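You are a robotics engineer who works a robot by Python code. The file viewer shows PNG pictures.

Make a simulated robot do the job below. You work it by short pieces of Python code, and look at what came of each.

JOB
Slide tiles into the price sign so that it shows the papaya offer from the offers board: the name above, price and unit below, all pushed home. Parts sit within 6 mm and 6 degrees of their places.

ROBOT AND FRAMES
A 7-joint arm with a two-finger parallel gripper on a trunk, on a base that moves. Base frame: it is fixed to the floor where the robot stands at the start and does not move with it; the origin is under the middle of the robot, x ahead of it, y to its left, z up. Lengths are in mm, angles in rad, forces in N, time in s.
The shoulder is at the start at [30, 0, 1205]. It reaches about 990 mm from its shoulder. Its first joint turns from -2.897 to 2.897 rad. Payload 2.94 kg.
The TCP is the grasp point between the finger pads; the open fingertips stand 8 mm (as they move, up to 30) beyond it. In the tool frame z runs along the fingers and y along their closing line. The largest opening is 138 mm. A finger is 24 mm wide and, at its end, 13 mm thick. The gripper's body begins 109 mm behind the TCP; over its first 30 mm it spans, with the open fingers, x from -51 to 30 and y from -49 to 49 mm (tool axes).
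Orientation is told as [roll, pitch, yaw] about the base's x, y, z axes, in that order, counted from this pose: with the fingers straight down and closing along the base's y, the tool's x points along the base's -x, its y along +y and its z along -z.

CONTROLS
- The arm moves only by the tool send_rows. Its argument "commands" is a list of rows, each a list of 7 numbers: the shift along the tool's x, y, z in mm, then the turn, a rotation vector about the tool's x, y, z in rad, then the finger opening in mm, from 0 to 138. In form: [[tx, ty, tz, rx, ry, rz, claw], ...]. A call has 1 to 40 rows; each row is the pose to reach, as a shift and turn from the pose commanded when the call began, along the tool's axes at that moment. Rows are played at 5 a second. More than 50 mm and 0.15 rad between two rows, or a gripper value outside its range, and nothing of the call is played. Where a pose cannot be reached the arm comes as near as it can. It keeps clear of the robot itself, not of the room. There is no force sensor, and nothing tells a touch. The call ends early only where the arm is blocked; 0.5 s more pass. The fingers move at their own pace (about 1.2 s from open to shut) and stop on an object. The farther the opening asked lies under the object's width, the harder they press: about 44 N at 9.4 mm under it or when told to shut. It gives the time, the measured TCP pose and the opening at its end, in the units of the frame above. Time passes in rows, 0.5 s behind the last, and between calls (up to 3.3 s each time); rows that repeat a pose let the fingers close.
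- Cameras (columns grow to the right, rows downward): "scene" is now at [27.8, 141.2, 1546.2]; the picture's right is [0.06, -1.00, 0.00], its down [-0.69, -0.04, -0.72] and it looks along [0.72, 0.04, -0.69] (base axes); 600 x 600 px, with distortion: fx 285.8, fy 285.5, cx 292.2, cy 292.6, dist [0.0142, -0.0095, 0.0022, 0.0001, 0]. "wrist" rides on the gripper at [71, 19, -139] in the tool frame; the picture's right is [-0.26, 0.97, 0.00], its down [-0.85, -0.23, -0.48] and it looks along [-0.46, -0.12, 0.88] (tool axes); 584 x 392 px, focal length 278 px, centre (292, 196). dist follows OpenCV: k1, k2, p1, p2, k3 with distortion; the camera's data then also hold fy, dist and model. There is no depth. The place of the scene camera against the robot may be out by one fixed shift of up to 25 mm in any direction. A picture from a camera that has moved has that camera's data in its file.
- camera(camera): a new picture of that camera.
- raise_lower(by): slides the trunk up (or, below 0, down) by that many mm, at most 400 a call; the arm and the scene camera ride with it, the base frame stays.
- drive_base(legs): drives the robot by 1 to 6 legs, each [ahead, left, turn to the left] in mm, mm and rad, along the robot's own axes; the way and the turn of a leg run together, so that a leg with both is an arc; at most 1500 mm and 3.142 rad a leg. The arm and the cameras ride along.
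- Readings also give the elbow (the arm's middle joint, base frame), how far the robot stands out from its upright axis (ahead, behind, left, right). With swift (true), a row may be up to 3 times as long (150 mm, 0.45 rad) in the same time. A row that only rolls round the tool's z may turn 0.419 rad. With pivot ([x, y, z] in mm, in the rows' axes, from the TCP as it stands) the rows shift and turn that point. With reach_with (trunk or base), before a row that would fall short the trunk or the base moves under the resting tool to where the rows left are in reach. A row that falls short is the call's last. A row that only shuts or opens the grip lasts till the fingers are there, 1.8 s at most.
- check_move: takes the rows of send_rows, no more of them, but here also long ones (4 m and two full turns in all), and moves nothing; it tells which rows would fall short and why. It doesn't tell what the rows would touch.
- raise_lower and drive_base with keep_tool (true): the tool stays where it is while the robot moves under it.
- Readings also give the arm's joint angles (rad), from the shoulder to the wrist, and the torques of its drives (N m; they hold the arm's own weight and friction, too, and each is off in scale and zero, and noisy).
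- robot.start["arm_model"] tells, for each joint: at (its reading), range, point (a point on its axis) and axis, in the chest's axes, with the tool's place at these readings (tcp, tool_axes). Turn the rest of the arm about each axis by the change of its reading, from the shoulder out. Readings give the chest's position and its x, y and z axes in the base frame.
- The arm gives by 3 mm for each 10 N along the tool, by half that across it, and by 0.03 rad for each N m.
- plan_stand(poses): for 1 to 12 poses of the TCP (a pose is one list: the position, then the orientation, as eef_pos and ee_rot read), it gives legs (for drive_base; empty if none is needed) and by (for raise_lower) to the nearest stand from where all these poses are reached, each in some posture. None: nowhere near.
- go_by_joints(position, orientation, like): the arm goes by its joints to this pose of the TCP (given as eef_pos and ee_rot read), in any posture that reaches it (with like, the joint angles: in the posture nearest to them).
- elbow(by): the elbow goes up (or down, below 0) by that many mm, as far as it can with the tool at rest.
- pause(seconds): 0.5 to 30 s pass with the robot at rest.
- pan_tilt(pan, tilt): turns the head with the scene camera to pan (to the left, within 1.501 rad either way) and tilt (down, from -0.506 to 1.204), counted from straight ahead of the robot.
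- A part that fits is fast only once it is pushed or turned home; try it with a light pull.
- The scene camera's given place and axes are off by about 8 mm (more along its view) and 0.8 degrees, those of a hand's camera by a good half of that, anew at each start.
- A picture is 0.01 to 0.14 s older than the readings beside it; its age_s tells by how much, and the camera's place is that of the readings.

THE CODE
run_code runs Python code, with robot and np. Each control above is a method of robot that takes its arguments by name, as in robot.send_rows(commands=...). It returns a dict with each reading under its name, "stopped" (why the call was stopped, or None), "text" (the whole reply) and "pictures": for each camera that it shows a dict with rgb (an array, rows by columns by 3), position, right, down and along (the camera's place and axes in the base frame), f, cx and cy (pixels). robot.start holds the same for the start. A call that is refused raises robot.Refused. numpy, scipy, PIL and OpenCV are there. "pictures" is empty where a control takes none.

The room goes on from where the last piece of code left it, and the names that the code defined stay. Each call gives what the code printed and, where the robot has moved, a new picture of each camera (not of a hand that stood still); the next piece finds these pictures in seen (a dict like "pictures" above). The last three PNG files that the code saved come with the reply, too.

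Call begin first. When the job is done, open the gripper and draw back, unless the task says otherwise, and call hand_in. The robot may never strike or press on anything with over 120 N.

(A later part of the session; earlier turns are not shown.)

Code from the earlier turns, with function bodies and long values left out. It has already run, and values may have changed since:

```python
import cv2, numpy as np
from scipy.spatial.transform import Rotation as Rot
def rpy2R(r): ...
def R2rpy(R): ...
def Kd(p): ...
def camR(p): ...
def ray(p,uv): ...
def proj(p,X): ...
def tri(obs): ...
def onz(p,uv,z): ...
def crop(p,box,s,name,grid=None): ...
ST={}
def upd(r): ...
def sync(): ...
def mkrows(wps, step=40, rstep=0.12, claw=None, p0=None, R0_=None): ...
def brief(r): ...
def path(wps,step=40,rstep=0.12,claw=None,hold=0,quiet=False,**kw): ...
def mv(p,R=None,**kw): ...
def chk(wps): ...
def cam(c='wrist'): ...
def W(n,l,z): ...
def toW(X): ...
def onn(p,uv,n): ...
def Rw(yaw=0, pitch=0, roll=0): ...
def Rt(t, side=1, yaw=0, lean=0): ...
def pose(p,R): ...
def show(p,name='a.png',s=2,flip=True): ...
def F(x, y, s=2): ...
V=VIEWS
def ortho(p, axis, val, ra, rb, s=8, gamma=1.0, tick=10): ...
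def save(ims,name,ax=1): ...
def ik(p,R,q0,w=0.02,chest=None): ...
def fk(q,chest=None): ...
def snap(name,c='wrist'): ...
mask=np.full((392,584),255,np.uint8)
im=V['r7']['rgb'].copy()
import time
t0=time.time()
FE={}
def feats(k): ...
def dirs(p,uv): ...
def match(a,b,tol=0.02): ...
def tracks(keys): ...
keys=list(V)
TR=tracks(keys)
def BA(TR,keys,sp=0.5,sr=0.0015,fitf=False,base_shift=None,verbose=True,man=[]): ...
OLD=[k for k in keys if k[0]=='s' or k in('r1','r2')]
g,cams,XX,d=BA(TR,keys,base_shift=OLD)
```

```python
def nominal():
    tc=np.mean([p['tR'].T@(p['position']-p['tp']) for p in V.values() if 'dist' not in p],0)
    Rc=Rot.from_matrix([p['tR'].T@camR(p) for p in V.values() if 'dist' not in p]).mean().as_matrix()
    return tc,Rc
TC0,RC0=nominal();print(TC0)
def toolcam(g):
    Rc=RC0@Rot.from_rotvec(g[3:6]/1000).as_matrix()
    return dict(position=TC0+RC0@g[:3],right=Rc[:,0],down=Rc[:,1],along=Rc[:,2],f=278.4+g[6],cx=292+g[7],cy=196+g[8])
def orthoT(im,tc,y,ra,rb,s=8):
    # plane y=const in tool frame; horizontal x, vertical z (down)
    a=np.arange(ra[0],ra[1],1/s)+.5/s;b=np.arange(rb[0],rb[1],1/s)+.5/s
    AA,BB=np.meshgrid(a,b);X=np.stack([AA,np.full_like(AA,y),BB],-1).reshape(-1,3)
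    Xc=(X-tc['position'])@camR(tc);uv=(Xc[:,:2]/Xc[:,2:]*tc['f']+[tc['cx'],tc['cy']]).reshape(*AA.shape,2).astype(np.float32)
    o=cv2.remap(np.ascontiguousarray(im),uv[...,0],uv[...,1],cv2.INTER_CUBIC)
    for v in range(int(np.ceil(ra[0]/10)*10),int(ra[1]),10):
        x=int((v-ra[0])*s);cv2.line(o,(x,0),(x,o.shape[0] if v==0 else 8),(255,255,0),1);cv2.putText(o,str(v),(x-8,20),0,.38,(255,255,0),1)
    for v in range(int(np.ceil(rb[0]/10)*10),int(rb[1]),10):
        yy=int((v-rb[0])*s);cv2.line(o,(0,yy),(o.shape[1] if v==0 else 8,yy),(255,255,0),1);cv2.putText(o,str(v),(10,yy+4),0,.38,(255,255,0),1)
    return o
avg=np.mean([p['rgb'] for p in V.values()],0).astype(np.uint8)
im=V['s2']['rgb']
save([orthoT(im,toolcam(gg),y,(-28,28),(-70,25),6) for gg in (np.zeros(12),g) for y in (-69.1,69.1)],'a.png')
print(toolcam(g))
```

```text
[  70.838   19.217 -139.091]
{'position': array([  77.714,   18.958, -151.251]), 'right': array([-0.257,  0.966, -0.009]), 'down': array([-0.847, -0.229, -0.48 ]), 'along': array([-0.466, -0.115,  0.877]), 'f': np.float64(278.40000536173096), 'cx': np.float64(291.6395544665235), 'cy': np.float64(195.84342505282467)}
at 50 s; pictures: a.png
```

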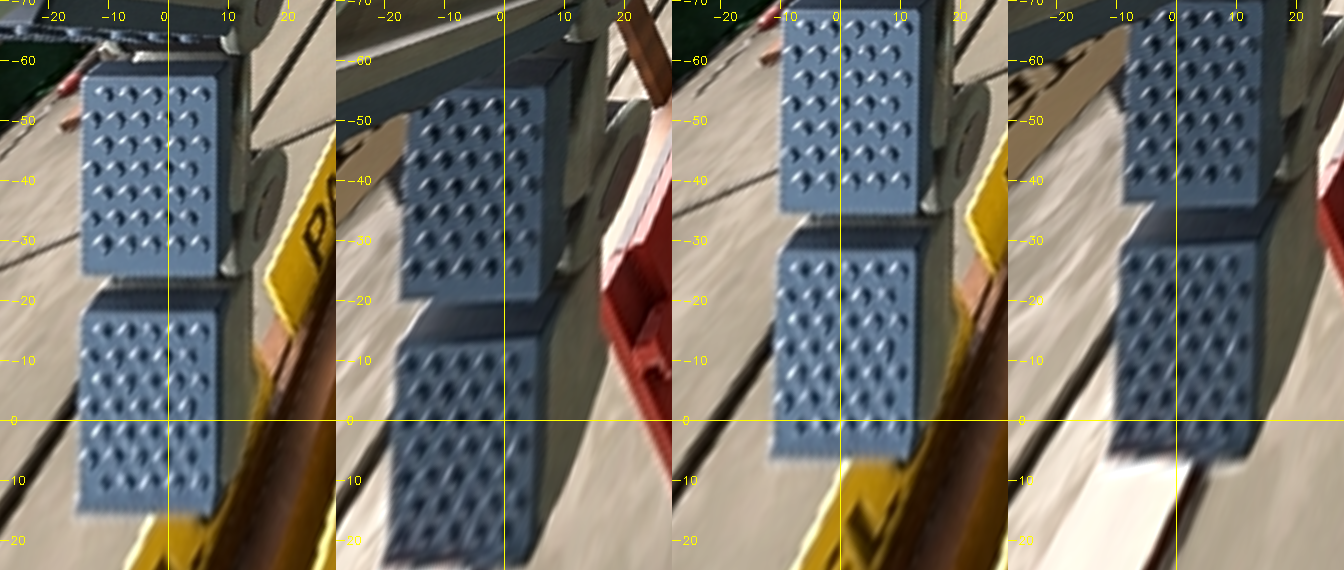

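```python
GG=g.copy()
def mk(k,P,C,g):
    return dict(rgb=V[k]['rgb'],position=P,right=C[:,0],down=C[:,1],along=C[:,2],f=278.4+g[6],cx=292+g[7],cy=196+g[8])
CV={k:mk(k,*cams[k],g) for k in cams}
for nm,obs in [('boltR',[('s2',F(417,692)),('s3',F(741,529)),('s4',F(610,620)),('s5',F(547,641)),('s7',F(517,655))]),('boltL',[('s3',F(381,627)),('s4',F(350,526))]),
 ('midlipTR',[('s3',F(716,360)),('s4',F(579,386)),('s7',F(472,240)),('s6',F(546,475))]),('lolipTR',[('s3',F(719,461)),('s4',F(604,518)),('s7',F(528,482))])]:
    X,e=tri([(CV[k],uv) for k,uv in obs]);print(nm,toW(X),e)
save([ortho(CV[k],'l',373,(552,592),(850,1015),7,0.7) for k in ('s5','s6','s7','s8')],'a.png')
save([ortho(CV[k],'n',568,(355,620),(810,1040),3,0.7,20) for k in ('s3','s4')],'b.png')
save([ortho(CV[k],'n',545,(-290,150),(810,910),3,0.8,20) for k in ('r1','r7','r8')],'c.png',0)
```

```text
boltR [547.092 369.661 837.955] [array([0.4, 0.2]), array([0. , 0.1]), array([-0.2, -0.1]), array([-0.6, -0.3]), array([ 1.7, -0.6])]
boltL [547.744 599.223 837.787] [array([0. , 0.1]), array([ 0., -0.])]
midlipTR [563.264 376.234 956.172] [array([-0.3,  1.1]), array([ 1.4, -0.6]), array([0.5, 0.7]), array([-1.7, -1.8])]
lolipTR [563.134 376.135 885.25 ] [array([-0.2,  1.2]), array([ 1.3, -0.8]), array([-0.9, -1.3])]
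at 50 s; pictures: a.png, b.png, c.png
```

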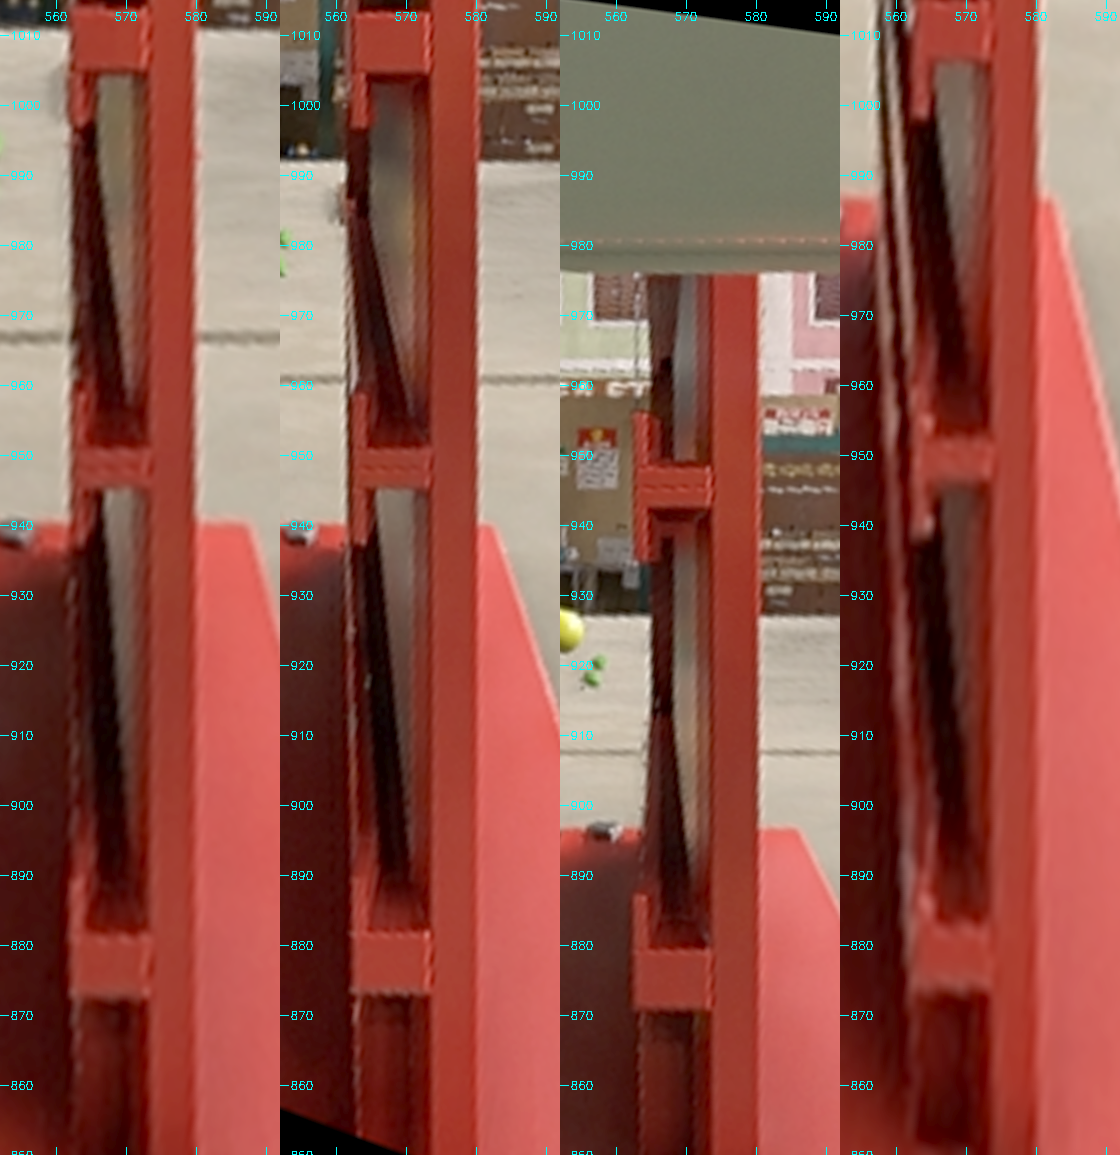

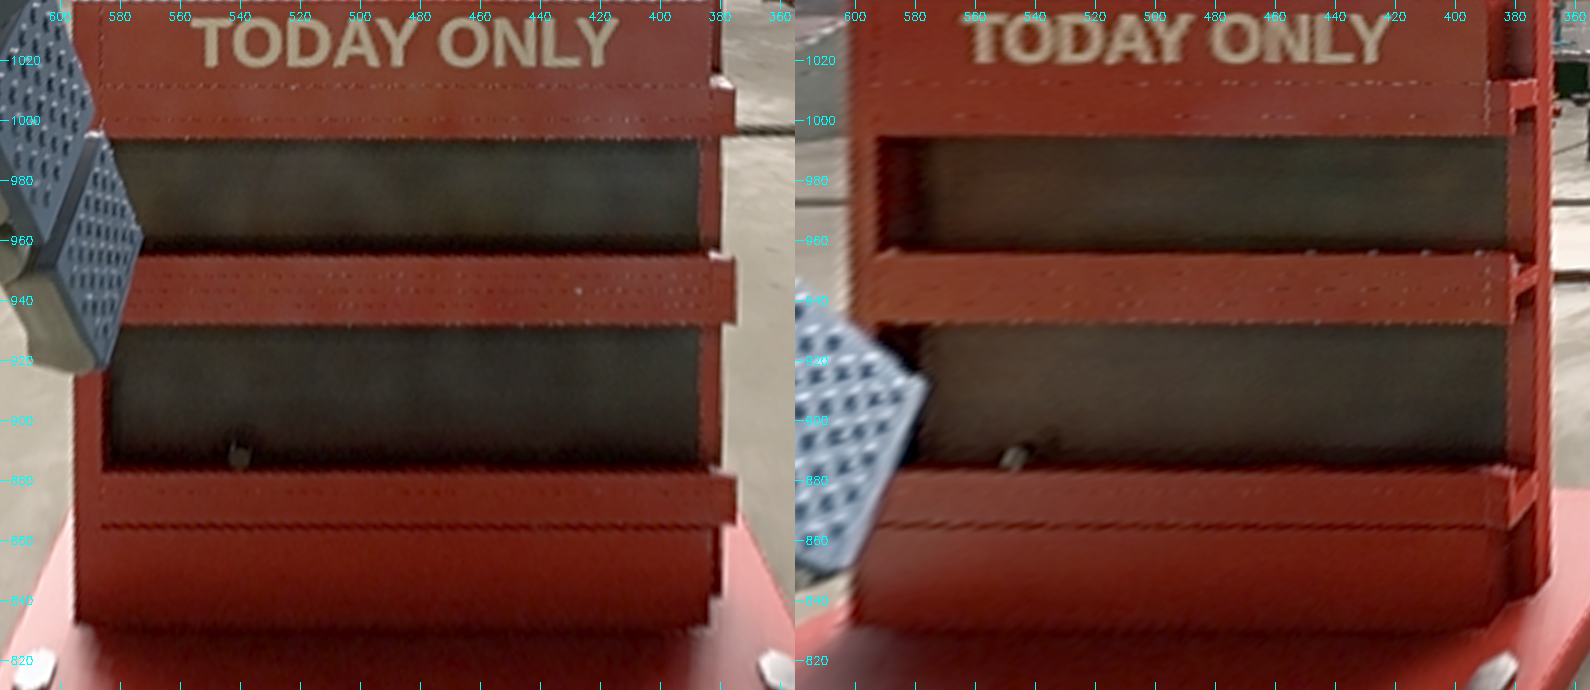

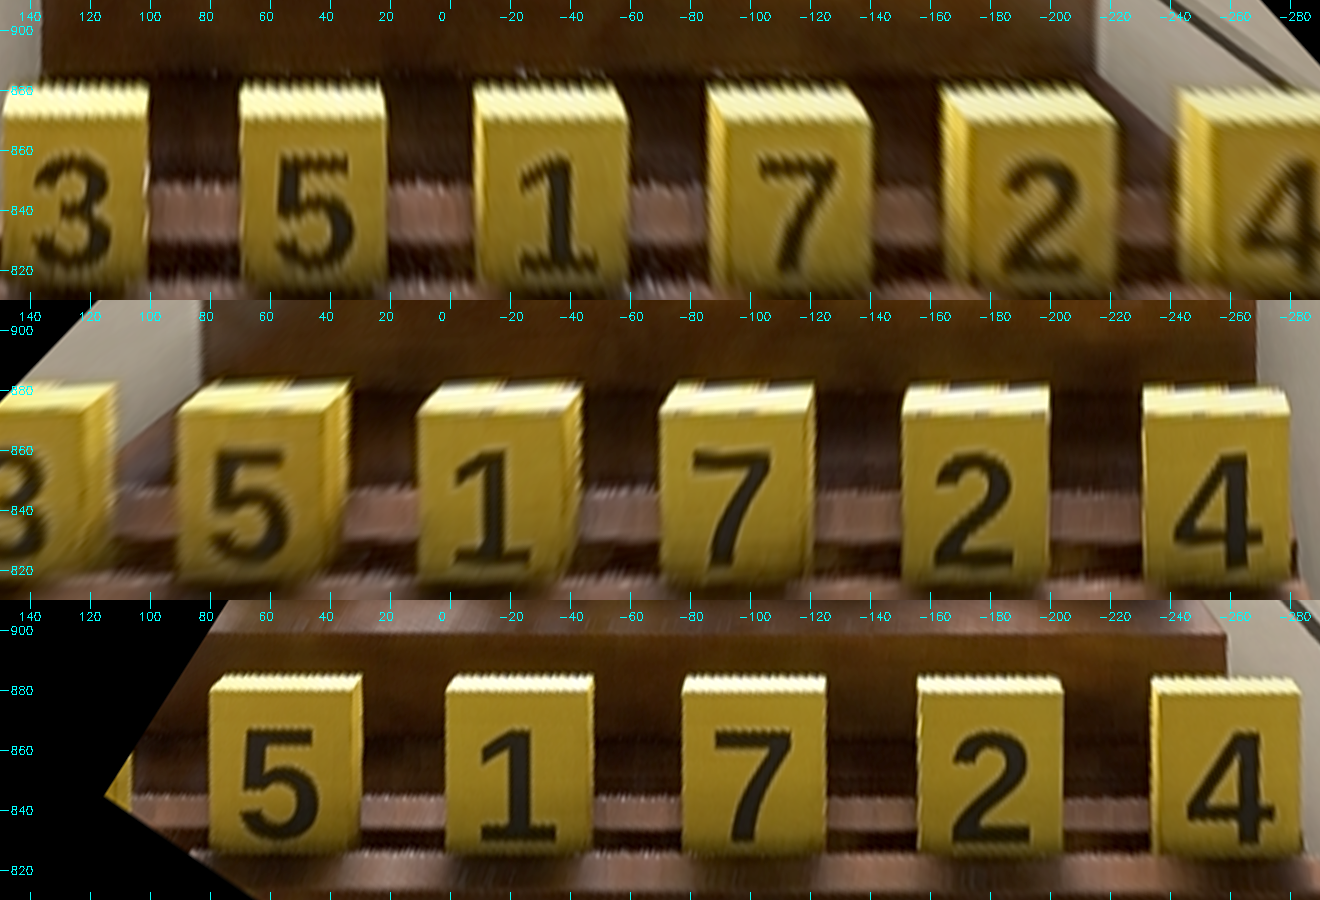

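```python
save([ortho(CV[k],'l',377,(552,592),(850,1015),7,0.7) for k in ('s5','s6','s7','s8')],'a.png')
save([ortho(CV[k],'n',533,(-290,150),(815,910),3,0.8,20) for k in ('r1','r7','r8','r9')],'b.png',0)
save([ortho(CV[k],'z',892,(-290,150),(515,555),3,0.8,10) for k in ('r1','r3','r4','r5','r6','r7','r8','r9')],'c.png',0)
```

```text
at 50 s; pictures: a.png, b.png, c.png
```

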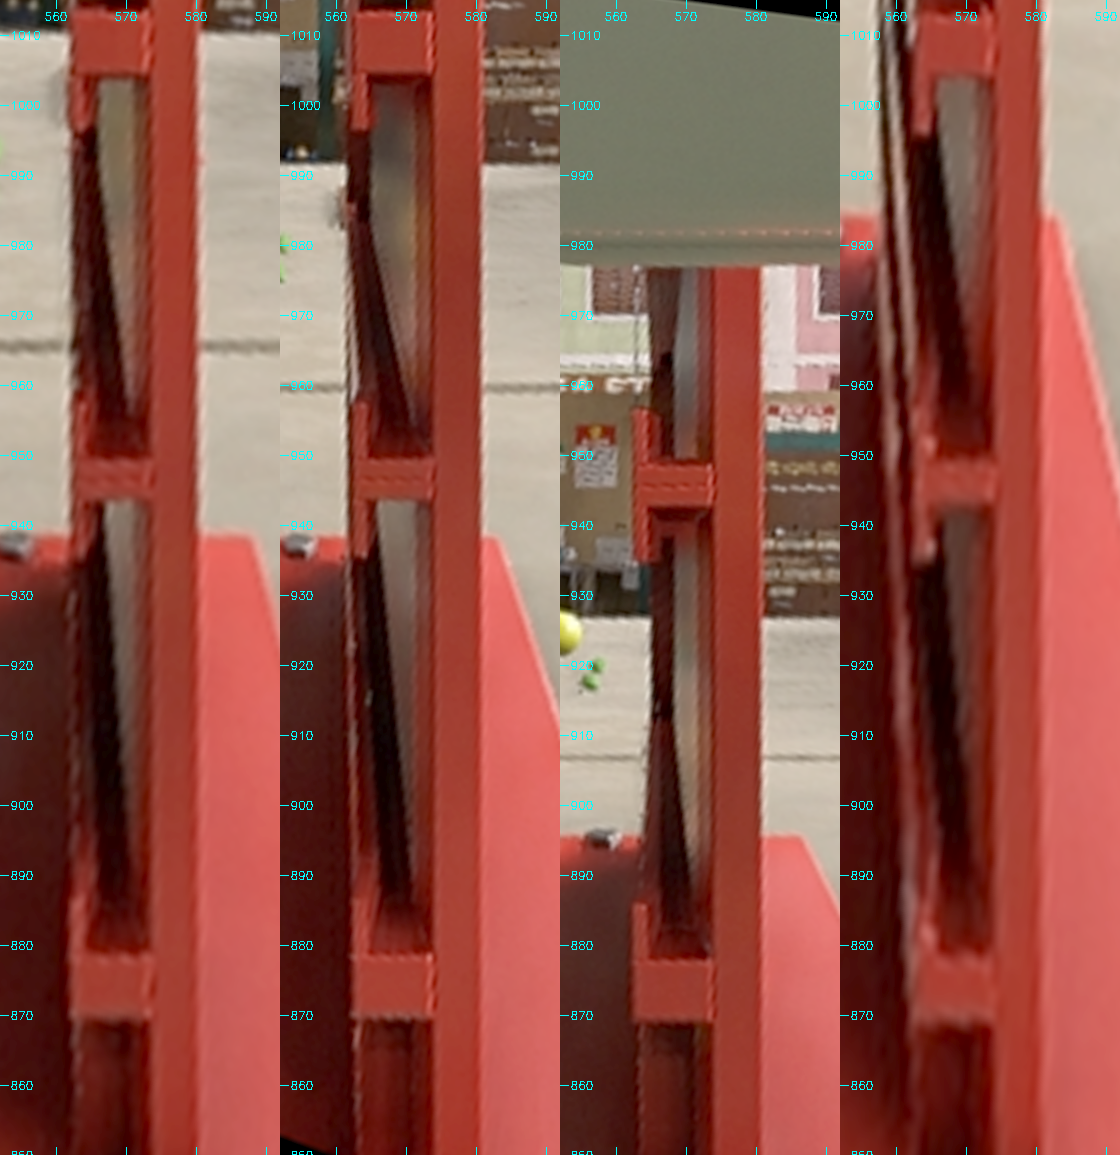

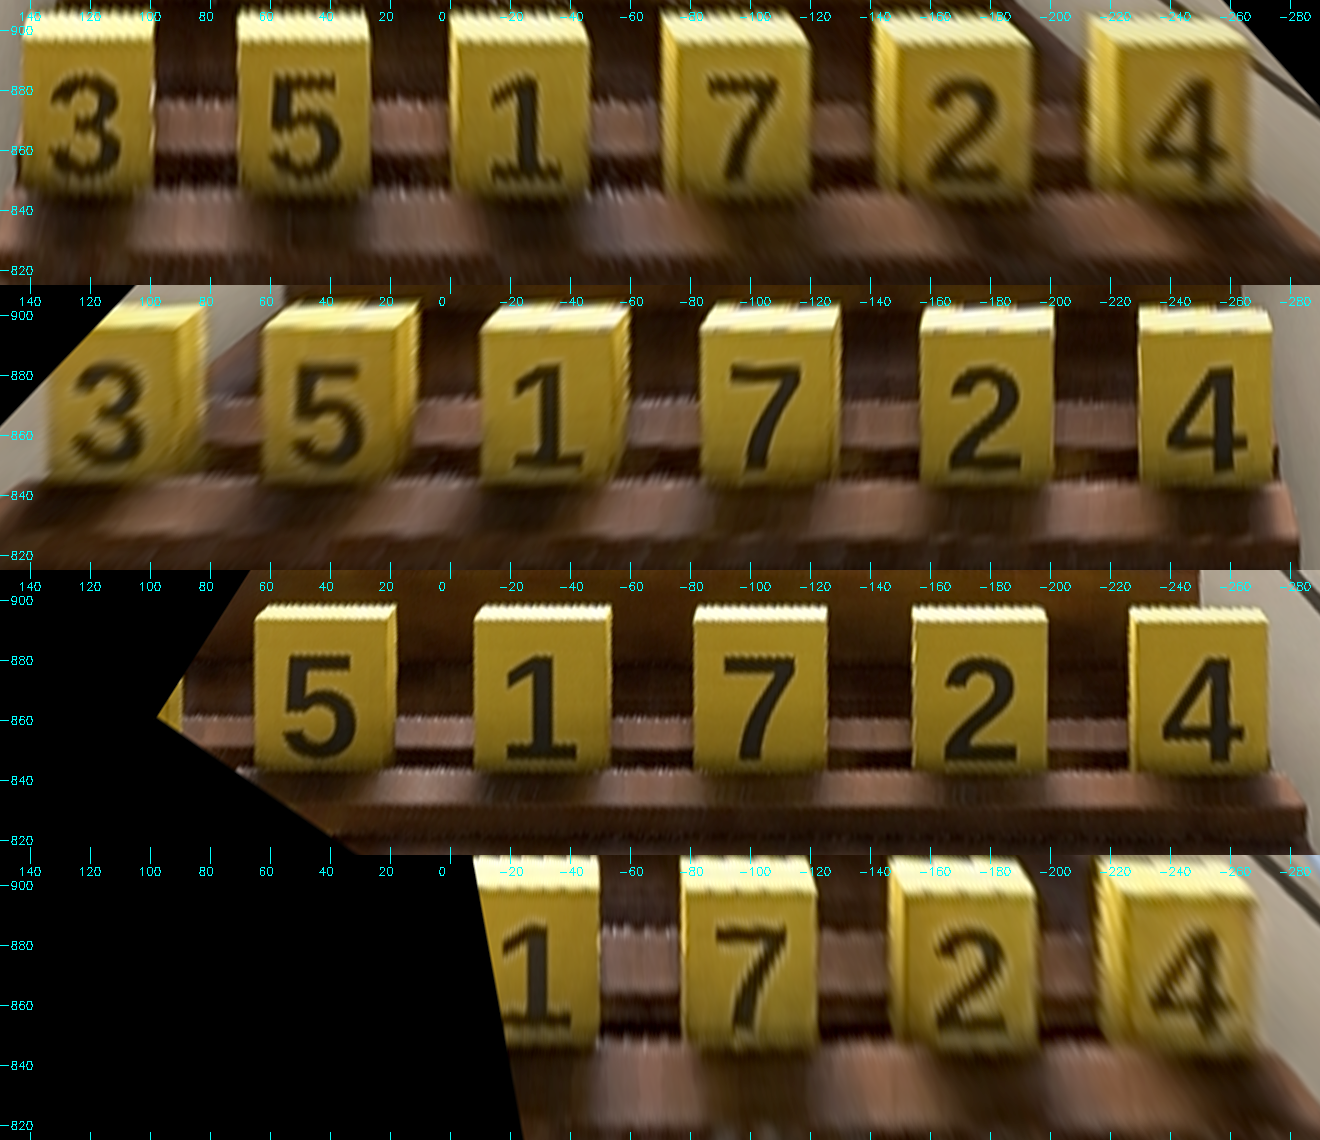

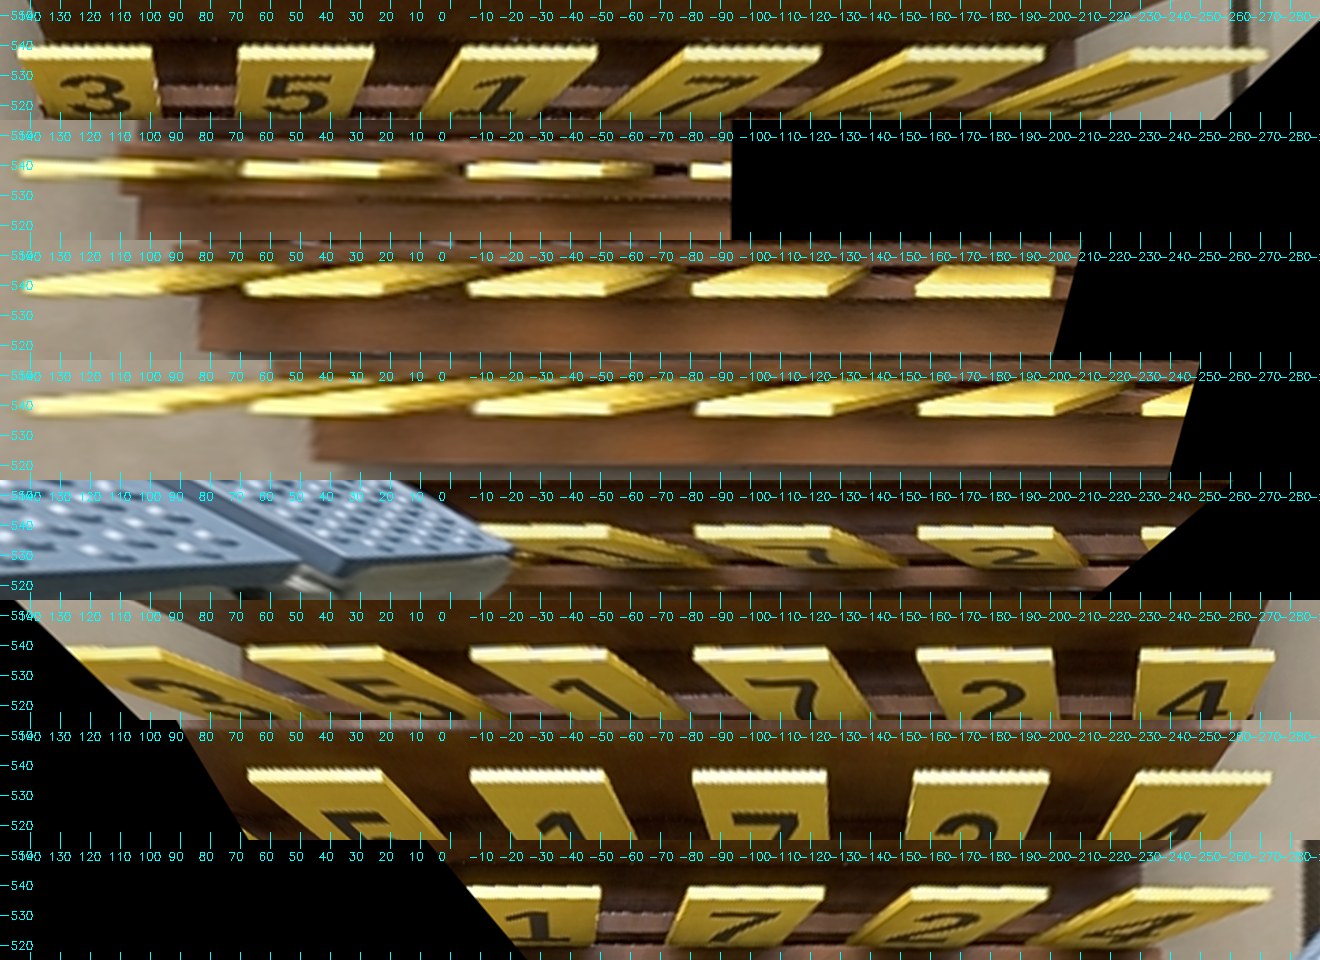

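```python
from scipy.ndimage import map_coordinates
def Fq(x,y,ox=0,oy=0): return (583-(x-ox),391-(y-oy))
for nm,obs in [('papTR',[('r6',Fq(496,626,0,392)),('r7',Fq(976,530,584,392)),('r8',Fq(366,907,0,784)),('r5',Fq(1050,330,584,0))]),('papTL',[('r6',Fq(297,548,0,392)),('r7',Fq(792,536,584,392)),('r8',Fq(196,940,0,784))]),
 ('eachTR',[('r6',Fq(449,714,0,392)),('r7',Fq(983,598,584,392)),('r9',Fq(916,925,584,784))]),('eachTL',[('r6',Fq(366,666,0,392)),('r7',Fq(911,598,584,392)),('r8',Fq(335,966,0,784))])]:
    X,e=tri([(CV[k],uv) for k,uv in obs]);print(nm,toW(X),e)
save([ortho(CV[k],'z',960,(-290,-40),(650,695),5,0.8,10) for k in ('r4','r5','r6','r7','r8')],'a.png',0)
```

```text
papTR [ 677.883 -275.839  957.116] [array([ 0.8, -1.6]), array([1. , 0.1]), array([0.3, 1.1]), array([-1.4, -1.8])]
papTL [675.469 -77.289 959.167] [array([1.2, 1.5]), array([-0.8,  0.5]), array([-1.1, -1.5])]
eachTR [ 605.845 -274.738  929.674] [array([-0.4, -2.7]), array([1. , 0.6]), array([0.5, 0.5])]
eachTL [ 606.382 -209.592  929.127] [array([-0.2, -0.1]), array([0.7, 0.7]), array([-0.7, -0.4])]
at 50 s; pictures: a.png
```

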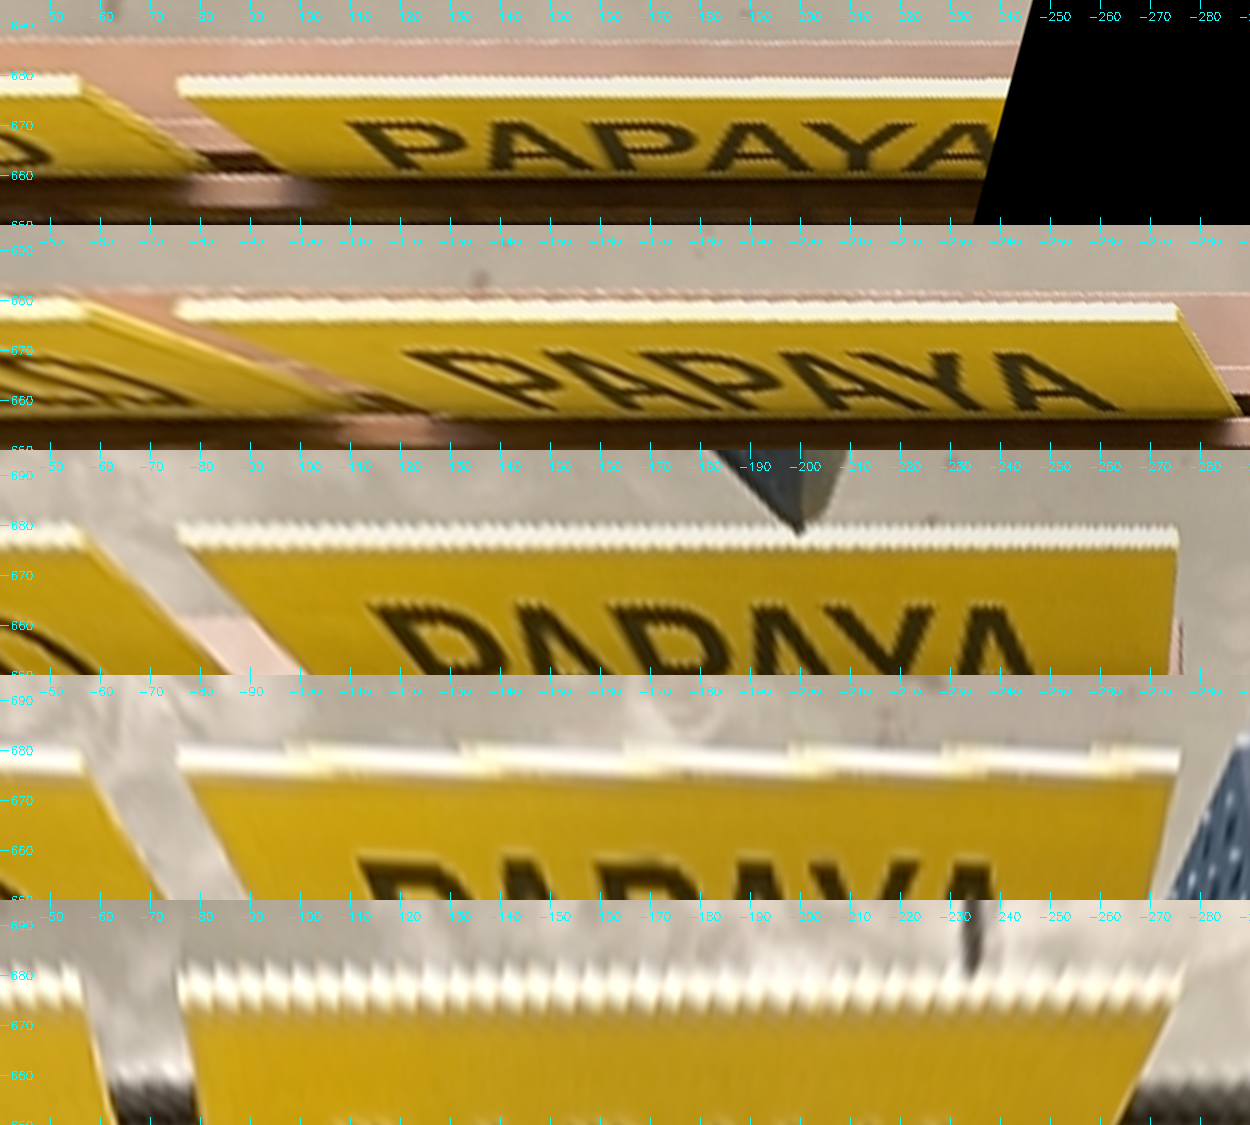

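```python
save([ortho(CV[k],'z',890.3,(-210,80),(528,548),4,0.8,10) for k in ('r1','r3','r4','r5','r6','r7','r8','r9')]+[ortho(CV[k],'z',929.7,(-290,0),(598,618),4,0.8,10) for k in ('r4','r5','r6','r7','r8','r9')],'c.png',0)
YW=-0.15
wp=[(W(560,-130,1050),Rw(10,5)),(W(590,-150,1050),Rw(55,10)),(W(640,-200,1040),Rt(30,-1,YW))]
chk(wp)
r=path(wp,hold=2,rstep=0.13);print(r['joint angles'],r['elbow'])
snap('r10')
def grip(w,n=2):
    rows=[[0,0,0,0,0,0,float(w)]]*n
    r=upd(robot.send_rows(commands=rows));ST['claw']=w;brief(r);return r
grip(30);snap('g30');show(V['g30'],'a.png')
grip(4);snap('g4');show(V['g4'],'b.png')
```

```text
every row is in reach
t 54.8 p [668.7, -33.3, 1041.2] rot [0.004, -0.521, 1.823] gap 138.2 stopped None
   err [-0.99   0.086  1.2  ] [-0.003  0.003  0.004]
[0.387, 0.876, 0.145, 1.187, 0.408, 1.264, -2.011] [376.5, -166.4, 1407.1]
t 56.4 p [670.4, -34.3, 1039.8] rot [0.002, -0.522, 1.819] gap 30.0 stopped None
t 57.4 p [670.3, -34.3, 1039.8] rot [0.002, -0.522, 1.819] gap 4.2 stopped None
at 57 s; pictures: scene, wrist, c.png, a.png, b.png
```

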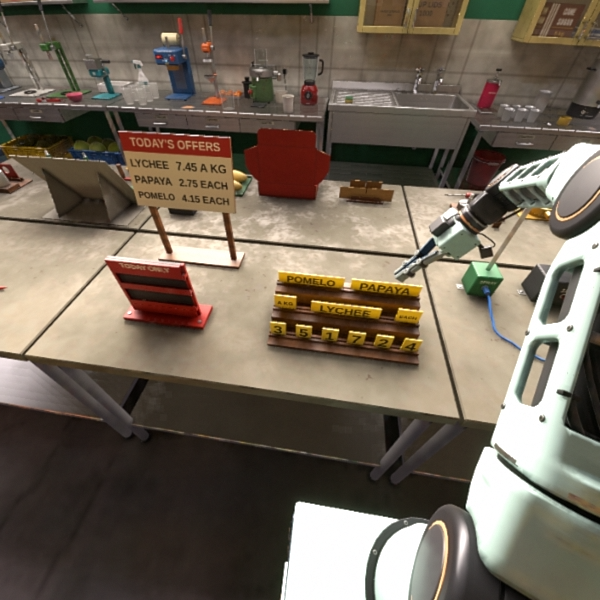

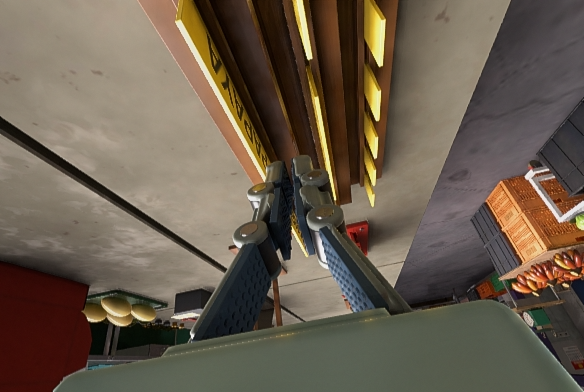

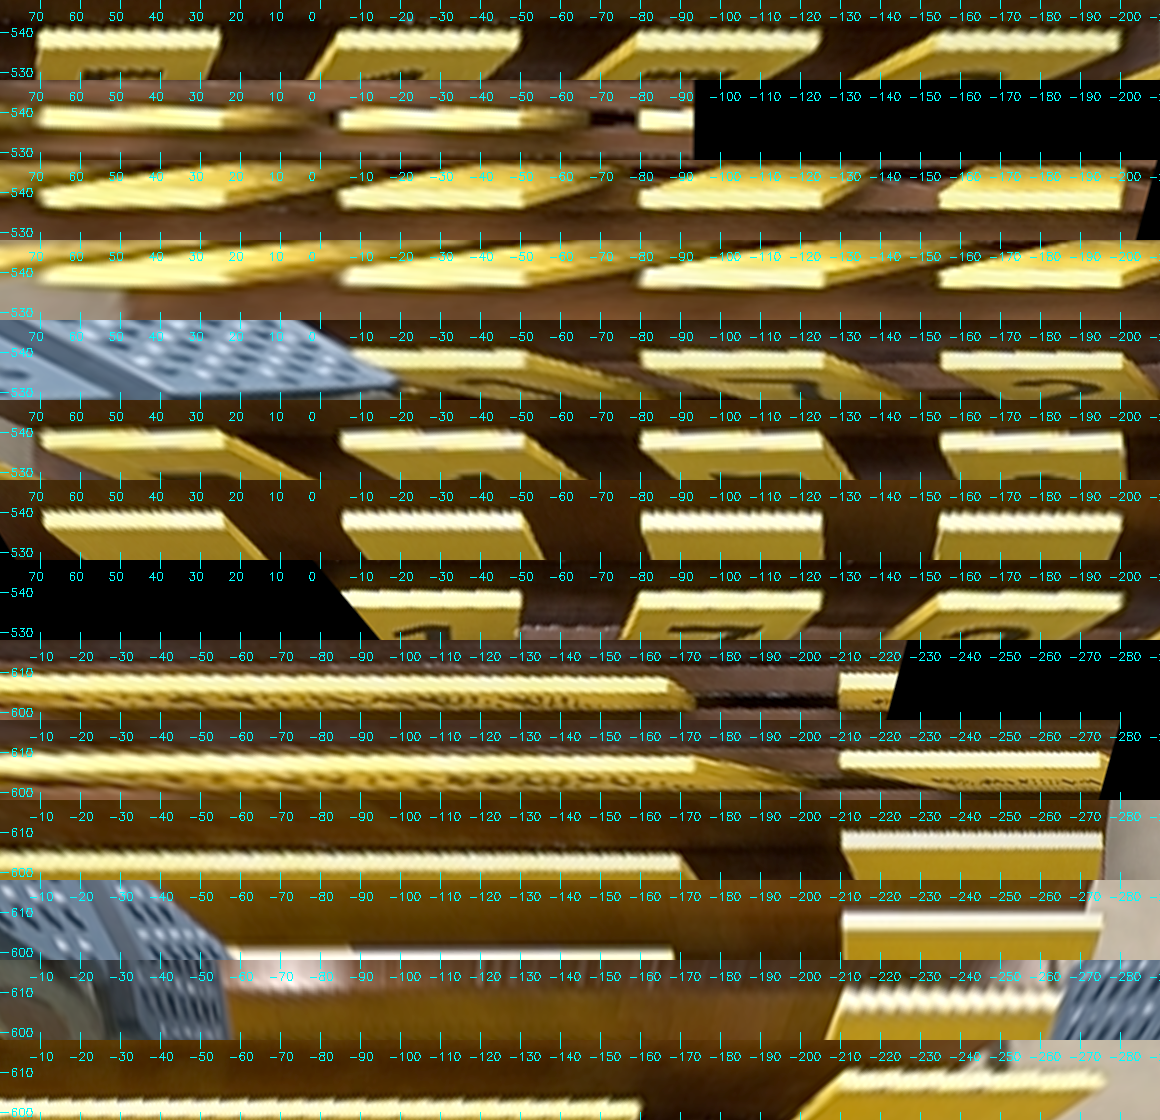

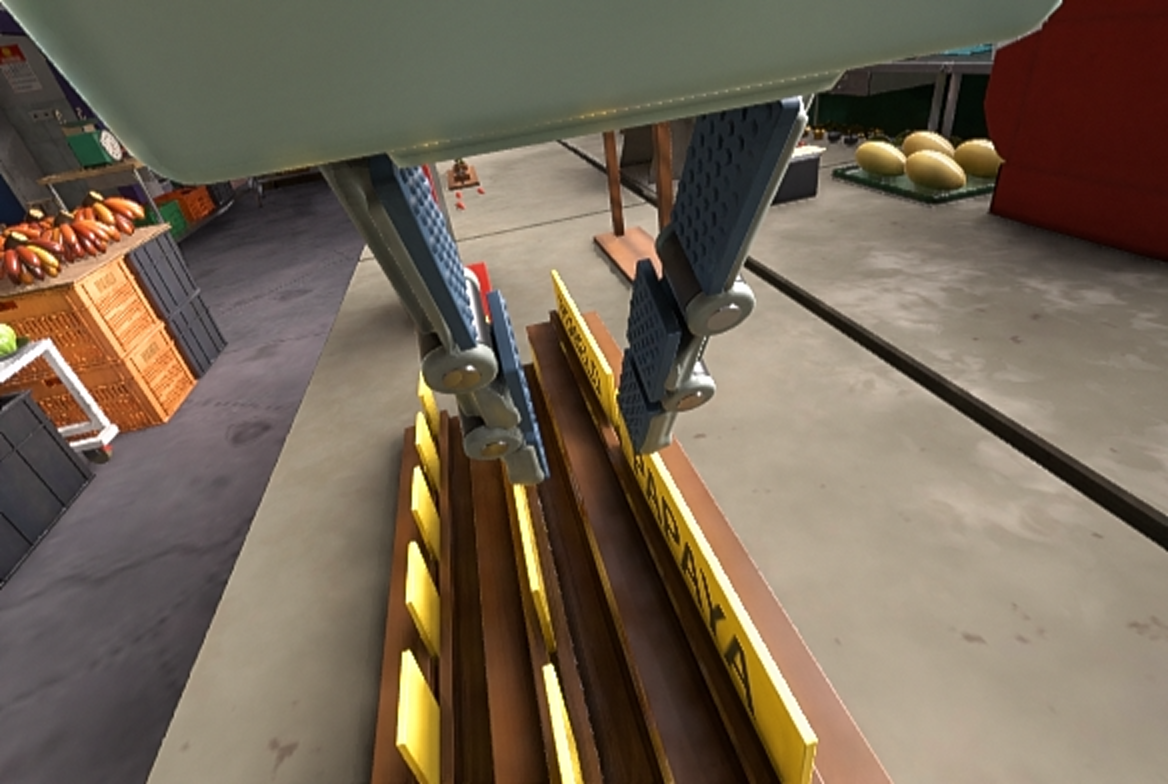

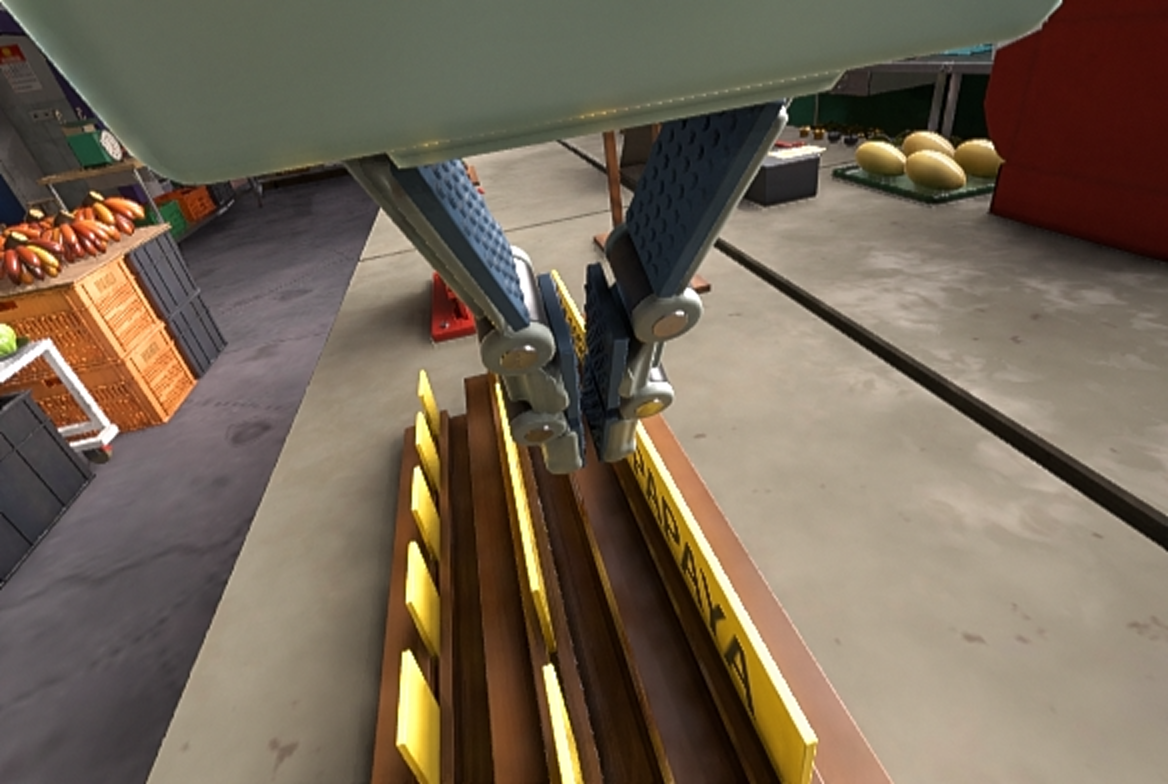

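```python
def orthoTx(im,tc,x,ra,rb,s=8,gamma=0.8):
    a=np.arange(ra[0],ra[1],1/s)+.5/s;b=np.arange(rb[0],rb[1],1/s)+.5/s
    AA,BB=np.meshgrid(a,b);X=np.stack([np.full_like(AA,x),AA,BB],-1).reshape(-1,3)
    Xc=(X-tc['position'])@camR(tc);uv=(Xc[:,:2]/Xc[:,2:]*tc['f']+[tc['cx'],tc['cy']]).reshape(*AA.shape,2).astype(np.float32)
    o=cv2.remap(np.ascontiguousarray(im),uv[...,0],uv[...,1],cv2.INTER_CUBIC);o=(255*(o/255.)**gamma).astype(np.uint8)
    for v in range(int(np.ceil(ra[0]/10)*10),int(ra[1]),10):
        xx=int((v-ra[0])*s);cv2.line(o,(xx,0),(xx,o.shape[0] if v==0 else 8),(255,0,0),1);cv2.putText(o,str(v),(xx-8,20),0,.38,(255,255,0),1)
    for v in range(int(np.ceil(rb[0]/10)*10),int(rb[1]),10):
        yy=int((v-rb[0])*s);cv2.line(o,(0,yy),(o.shape[1] if v==0 else 8,yy),(255,0,0),1);cv2.putText(o,str(v),(10,yy+4),0,.38,(255,255,0),1)
    return o
tc=toolcam(GG)
save([orthoTx(V[k]['rgb'],tc,12,(-42,42),(-70,45),7) for k in ('g30','g4')],'a.png')
save([orthoT(V['g30']['rgb'],tc,-15,(-28,28),(-60,45),7),orthoT(V['g4']['rgb'],tc,-2.1,(-28,28),(-60,45),7)],'b.png')
```

```text
at 57 s; pictures: a.png, b.png
```

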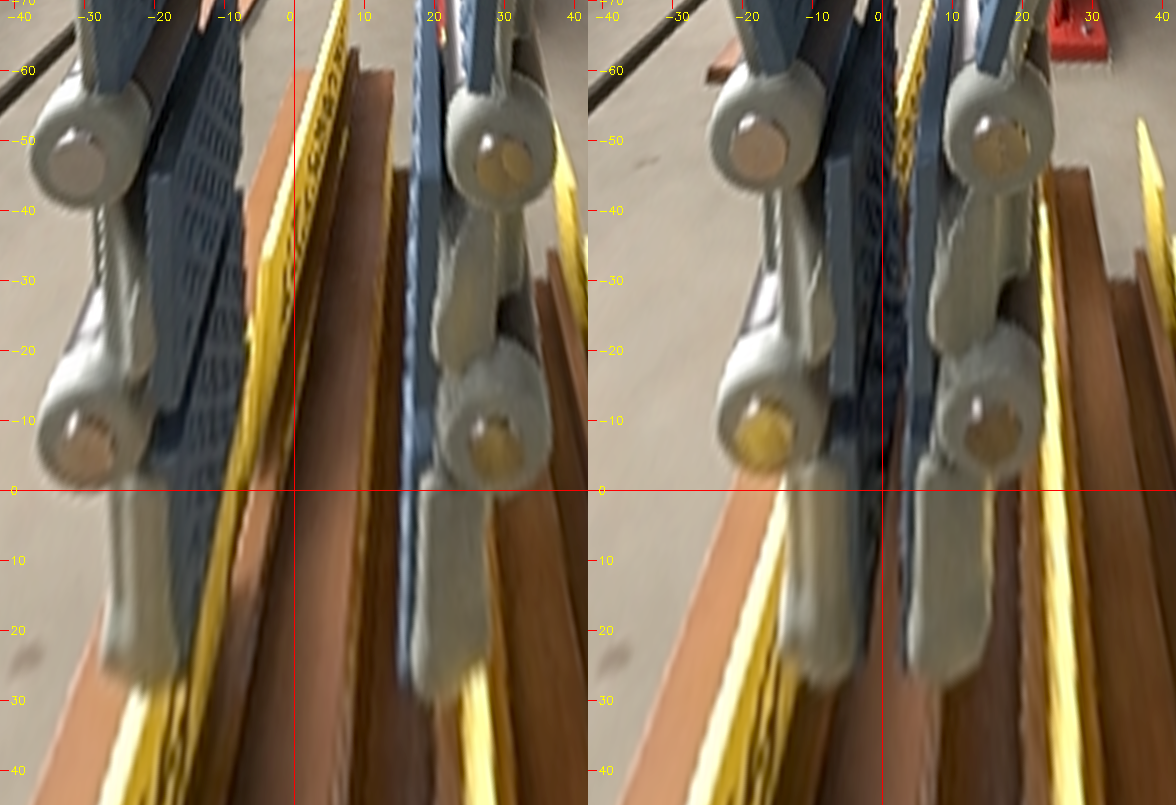

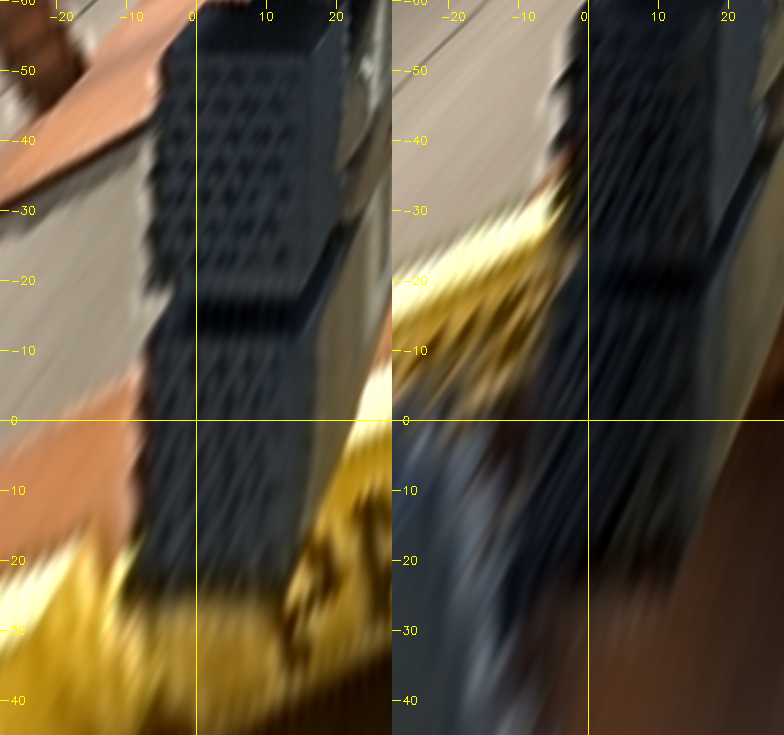

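```python
TIP=np.array([-12,0,29.])   # leading corner of the fingertips, tool frame
def tcp_for(corner,R): return W(*corner)-R@TIP
def corner(p=None,R=None):
    p=ST['p'] if p is None else p;R=ST['R'] if R is None else R
    return toW(p+R@TIP)
def fuse(k):
    p=V[k];Rc=camR(p);R1=Rc@RC0.T;p1=p['position']-R1@TC0
    Rm=Rot.from_matrix([R1,p['tR'],p['fk'][1]]).mean().as_matrix()
    return (p1+p['tp'])/2,Rm
def look(k):
    snap(k);tp,tR=fuse(k);t=toolcam(GG)
    CV[k]=mk(k,tp+tR@t['position'],tR@camR(t),GG);CV[k]['tp']=tp;CV[k]['tR']=tR
    print(k,'corner',corner(tp,tR),'cmd',corner(ST['cp'],ST['cR']),'rot err mrad (n,l,z)',toW(Rot.from_matrix(tR@ST['cR'].T).as_rotvec())*1000,'gap',ST['gap'])
    return CV[k]
def overlay(c,polys,box,s=4,flip=True,gamma=0.85):
    x0,y0,x1,y1=box
    im=cv2.resize(np.ascontiguousarray(c['rgb'][y0:y1,x0:x1]),None,fx=s,fy=s,interpolation=cv2.INTER_CUBIC)
    im=(255*(im/255.)**gamma).astype(np.uint8)
    for P,col in polys:
        uv=(proj(c,np.array(P))-[x0,y0]+.5)*s-.5
        cv2.polylines(im,[np.round(uv*16).astype(np.int32)],False,col,1,cv2.LINE_AA,4)
    return np.ascontiguousarray(im[::-1,::-1]) if flip else im
def boxl(n,l0,l1,z0,z1,th=4):
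    P=[]
    for nn in (n-th/2,n+th/2): P.append([W(nn+0.0026*(l-l0),l,z) for l,z in [(l0,z0),(l1,z0),(l1,z1),(l0,z1),(l0,z0)]])
    return P
R20=Rt(20,-1,YW)
grip(24)
gp=np.array([677.5,-230.5,937.8])
wp=[(tcp_for(gp+[0,0,70],R20),R20),(tcp_for(gp+[0,0,38],R20),R20)]
chk(wp+[(tcp_for(gp,R20),R20)])
r=path(wp,hold=2,step=20);print(r['joint angles'],r['elbow'])
c=look('p0')
save(overlay(c,[(P,(255,0,0)) for P in boxl(677.4,-275.5,-75.5,911.8,959.8)],(190,20,400,270),4),'a.png')
```

```text
t 58.4 p [670.3, -34.3, 1039.8] rot [0.002, -0.522, 1.819] gap 24.0 stopped None
every row is in reach
t 60.2 p [719.5, -74.8, 998.9] rot [0.001, -0.354, 1.823] gap 24.0 stopped None
   err [ 0.614 -0.741 -0.047] [0.005 0.002 0.002]
[0.337, 1.031, 0.073, 0.946, 0.286, 1.283, -1.96] [407.8, -160.1, 1360.5]
p0 corner [ 677.493 -231.116  975.522] cmd [ 677.5 -230.5  975.8] rot err mrad (n,l,z) [3.57  0.996 1.636] gap 24.0
at 60 s; pictures: scene, wrist, a.png
```

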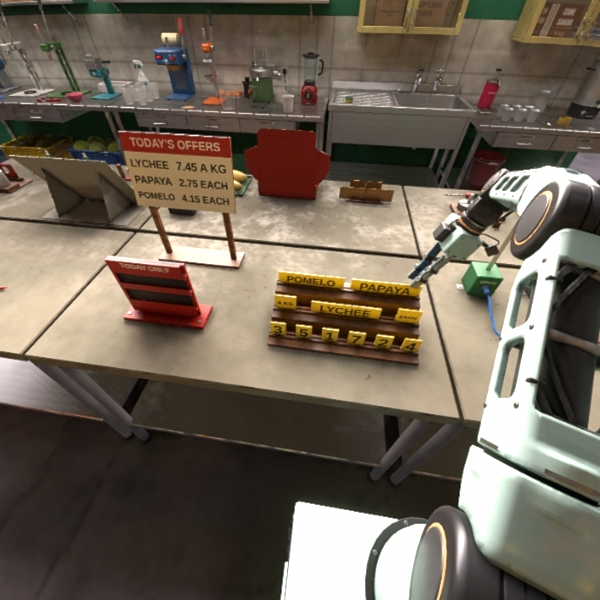

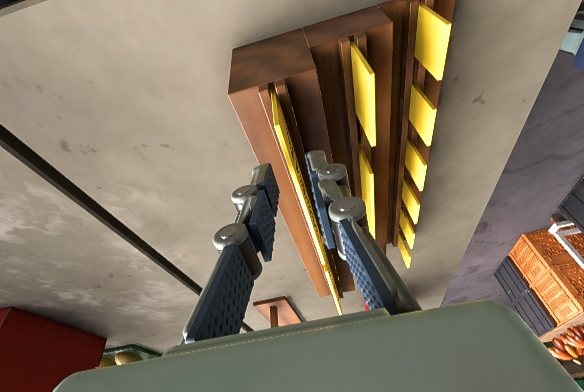

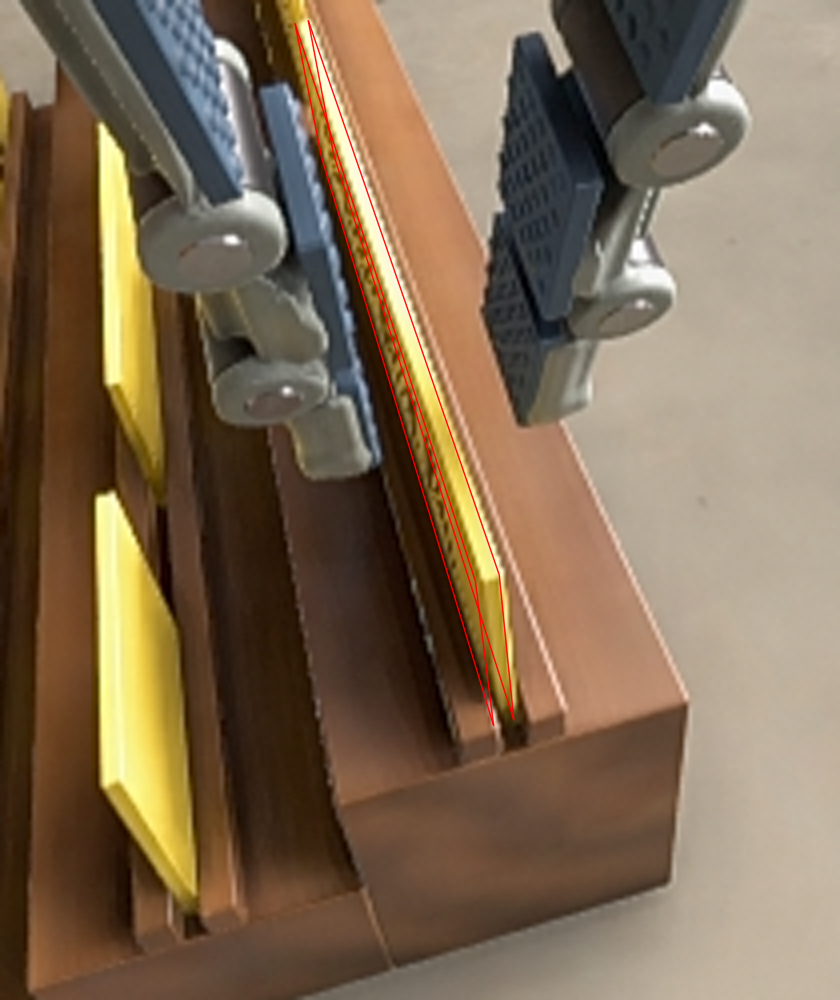

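```python
r=mv(tcp_for(gp+[0.2,0,0],R20),R20,step=10,hold=2)
c=look('p1')
save(overlay(c,[(P,(255,0,0)) for P in boxl(677.4,-275.5,-75.5,911.8,959.8)],(190,20,400,270),4),'a.png')
save([ortho(CV[k],'l',-275.5,(660,695),(895,970),9,0.8,5) for k in ('p0','p1','g4')],'b.png')
save([ortho(CV[k],'l',-281,(590,695),(860,930),6,0.8,5) for k in ('p0','p1')],'c.png')
```

```text
t 61.4 p [718.7, -74.2, 960.9] rot [0.001, -0.354, 1.823] gap 24.0 stopped None
   err [-0.379 -0.191 -0.047] [0.005 0.002 0.002]
p1 corner [ 676.91  -229.753  938.41 ] cmd [ 677.7 -230.5  937.8] rot err mrad (n,l,z) [4.843 1.734 1.406] gap 24.0
Traceback (most recent call last):
  File "code31", line 5, in <module>
    save([ortho(CV[k],'l',-275.5,(660,695),(895,970),9,0.8,5) for k in ('p0','p1','g4')],'b.png')
                ~~^^^
KeyError: 'g4'
at 61 s; pictures: scene, wrist, a.png
```

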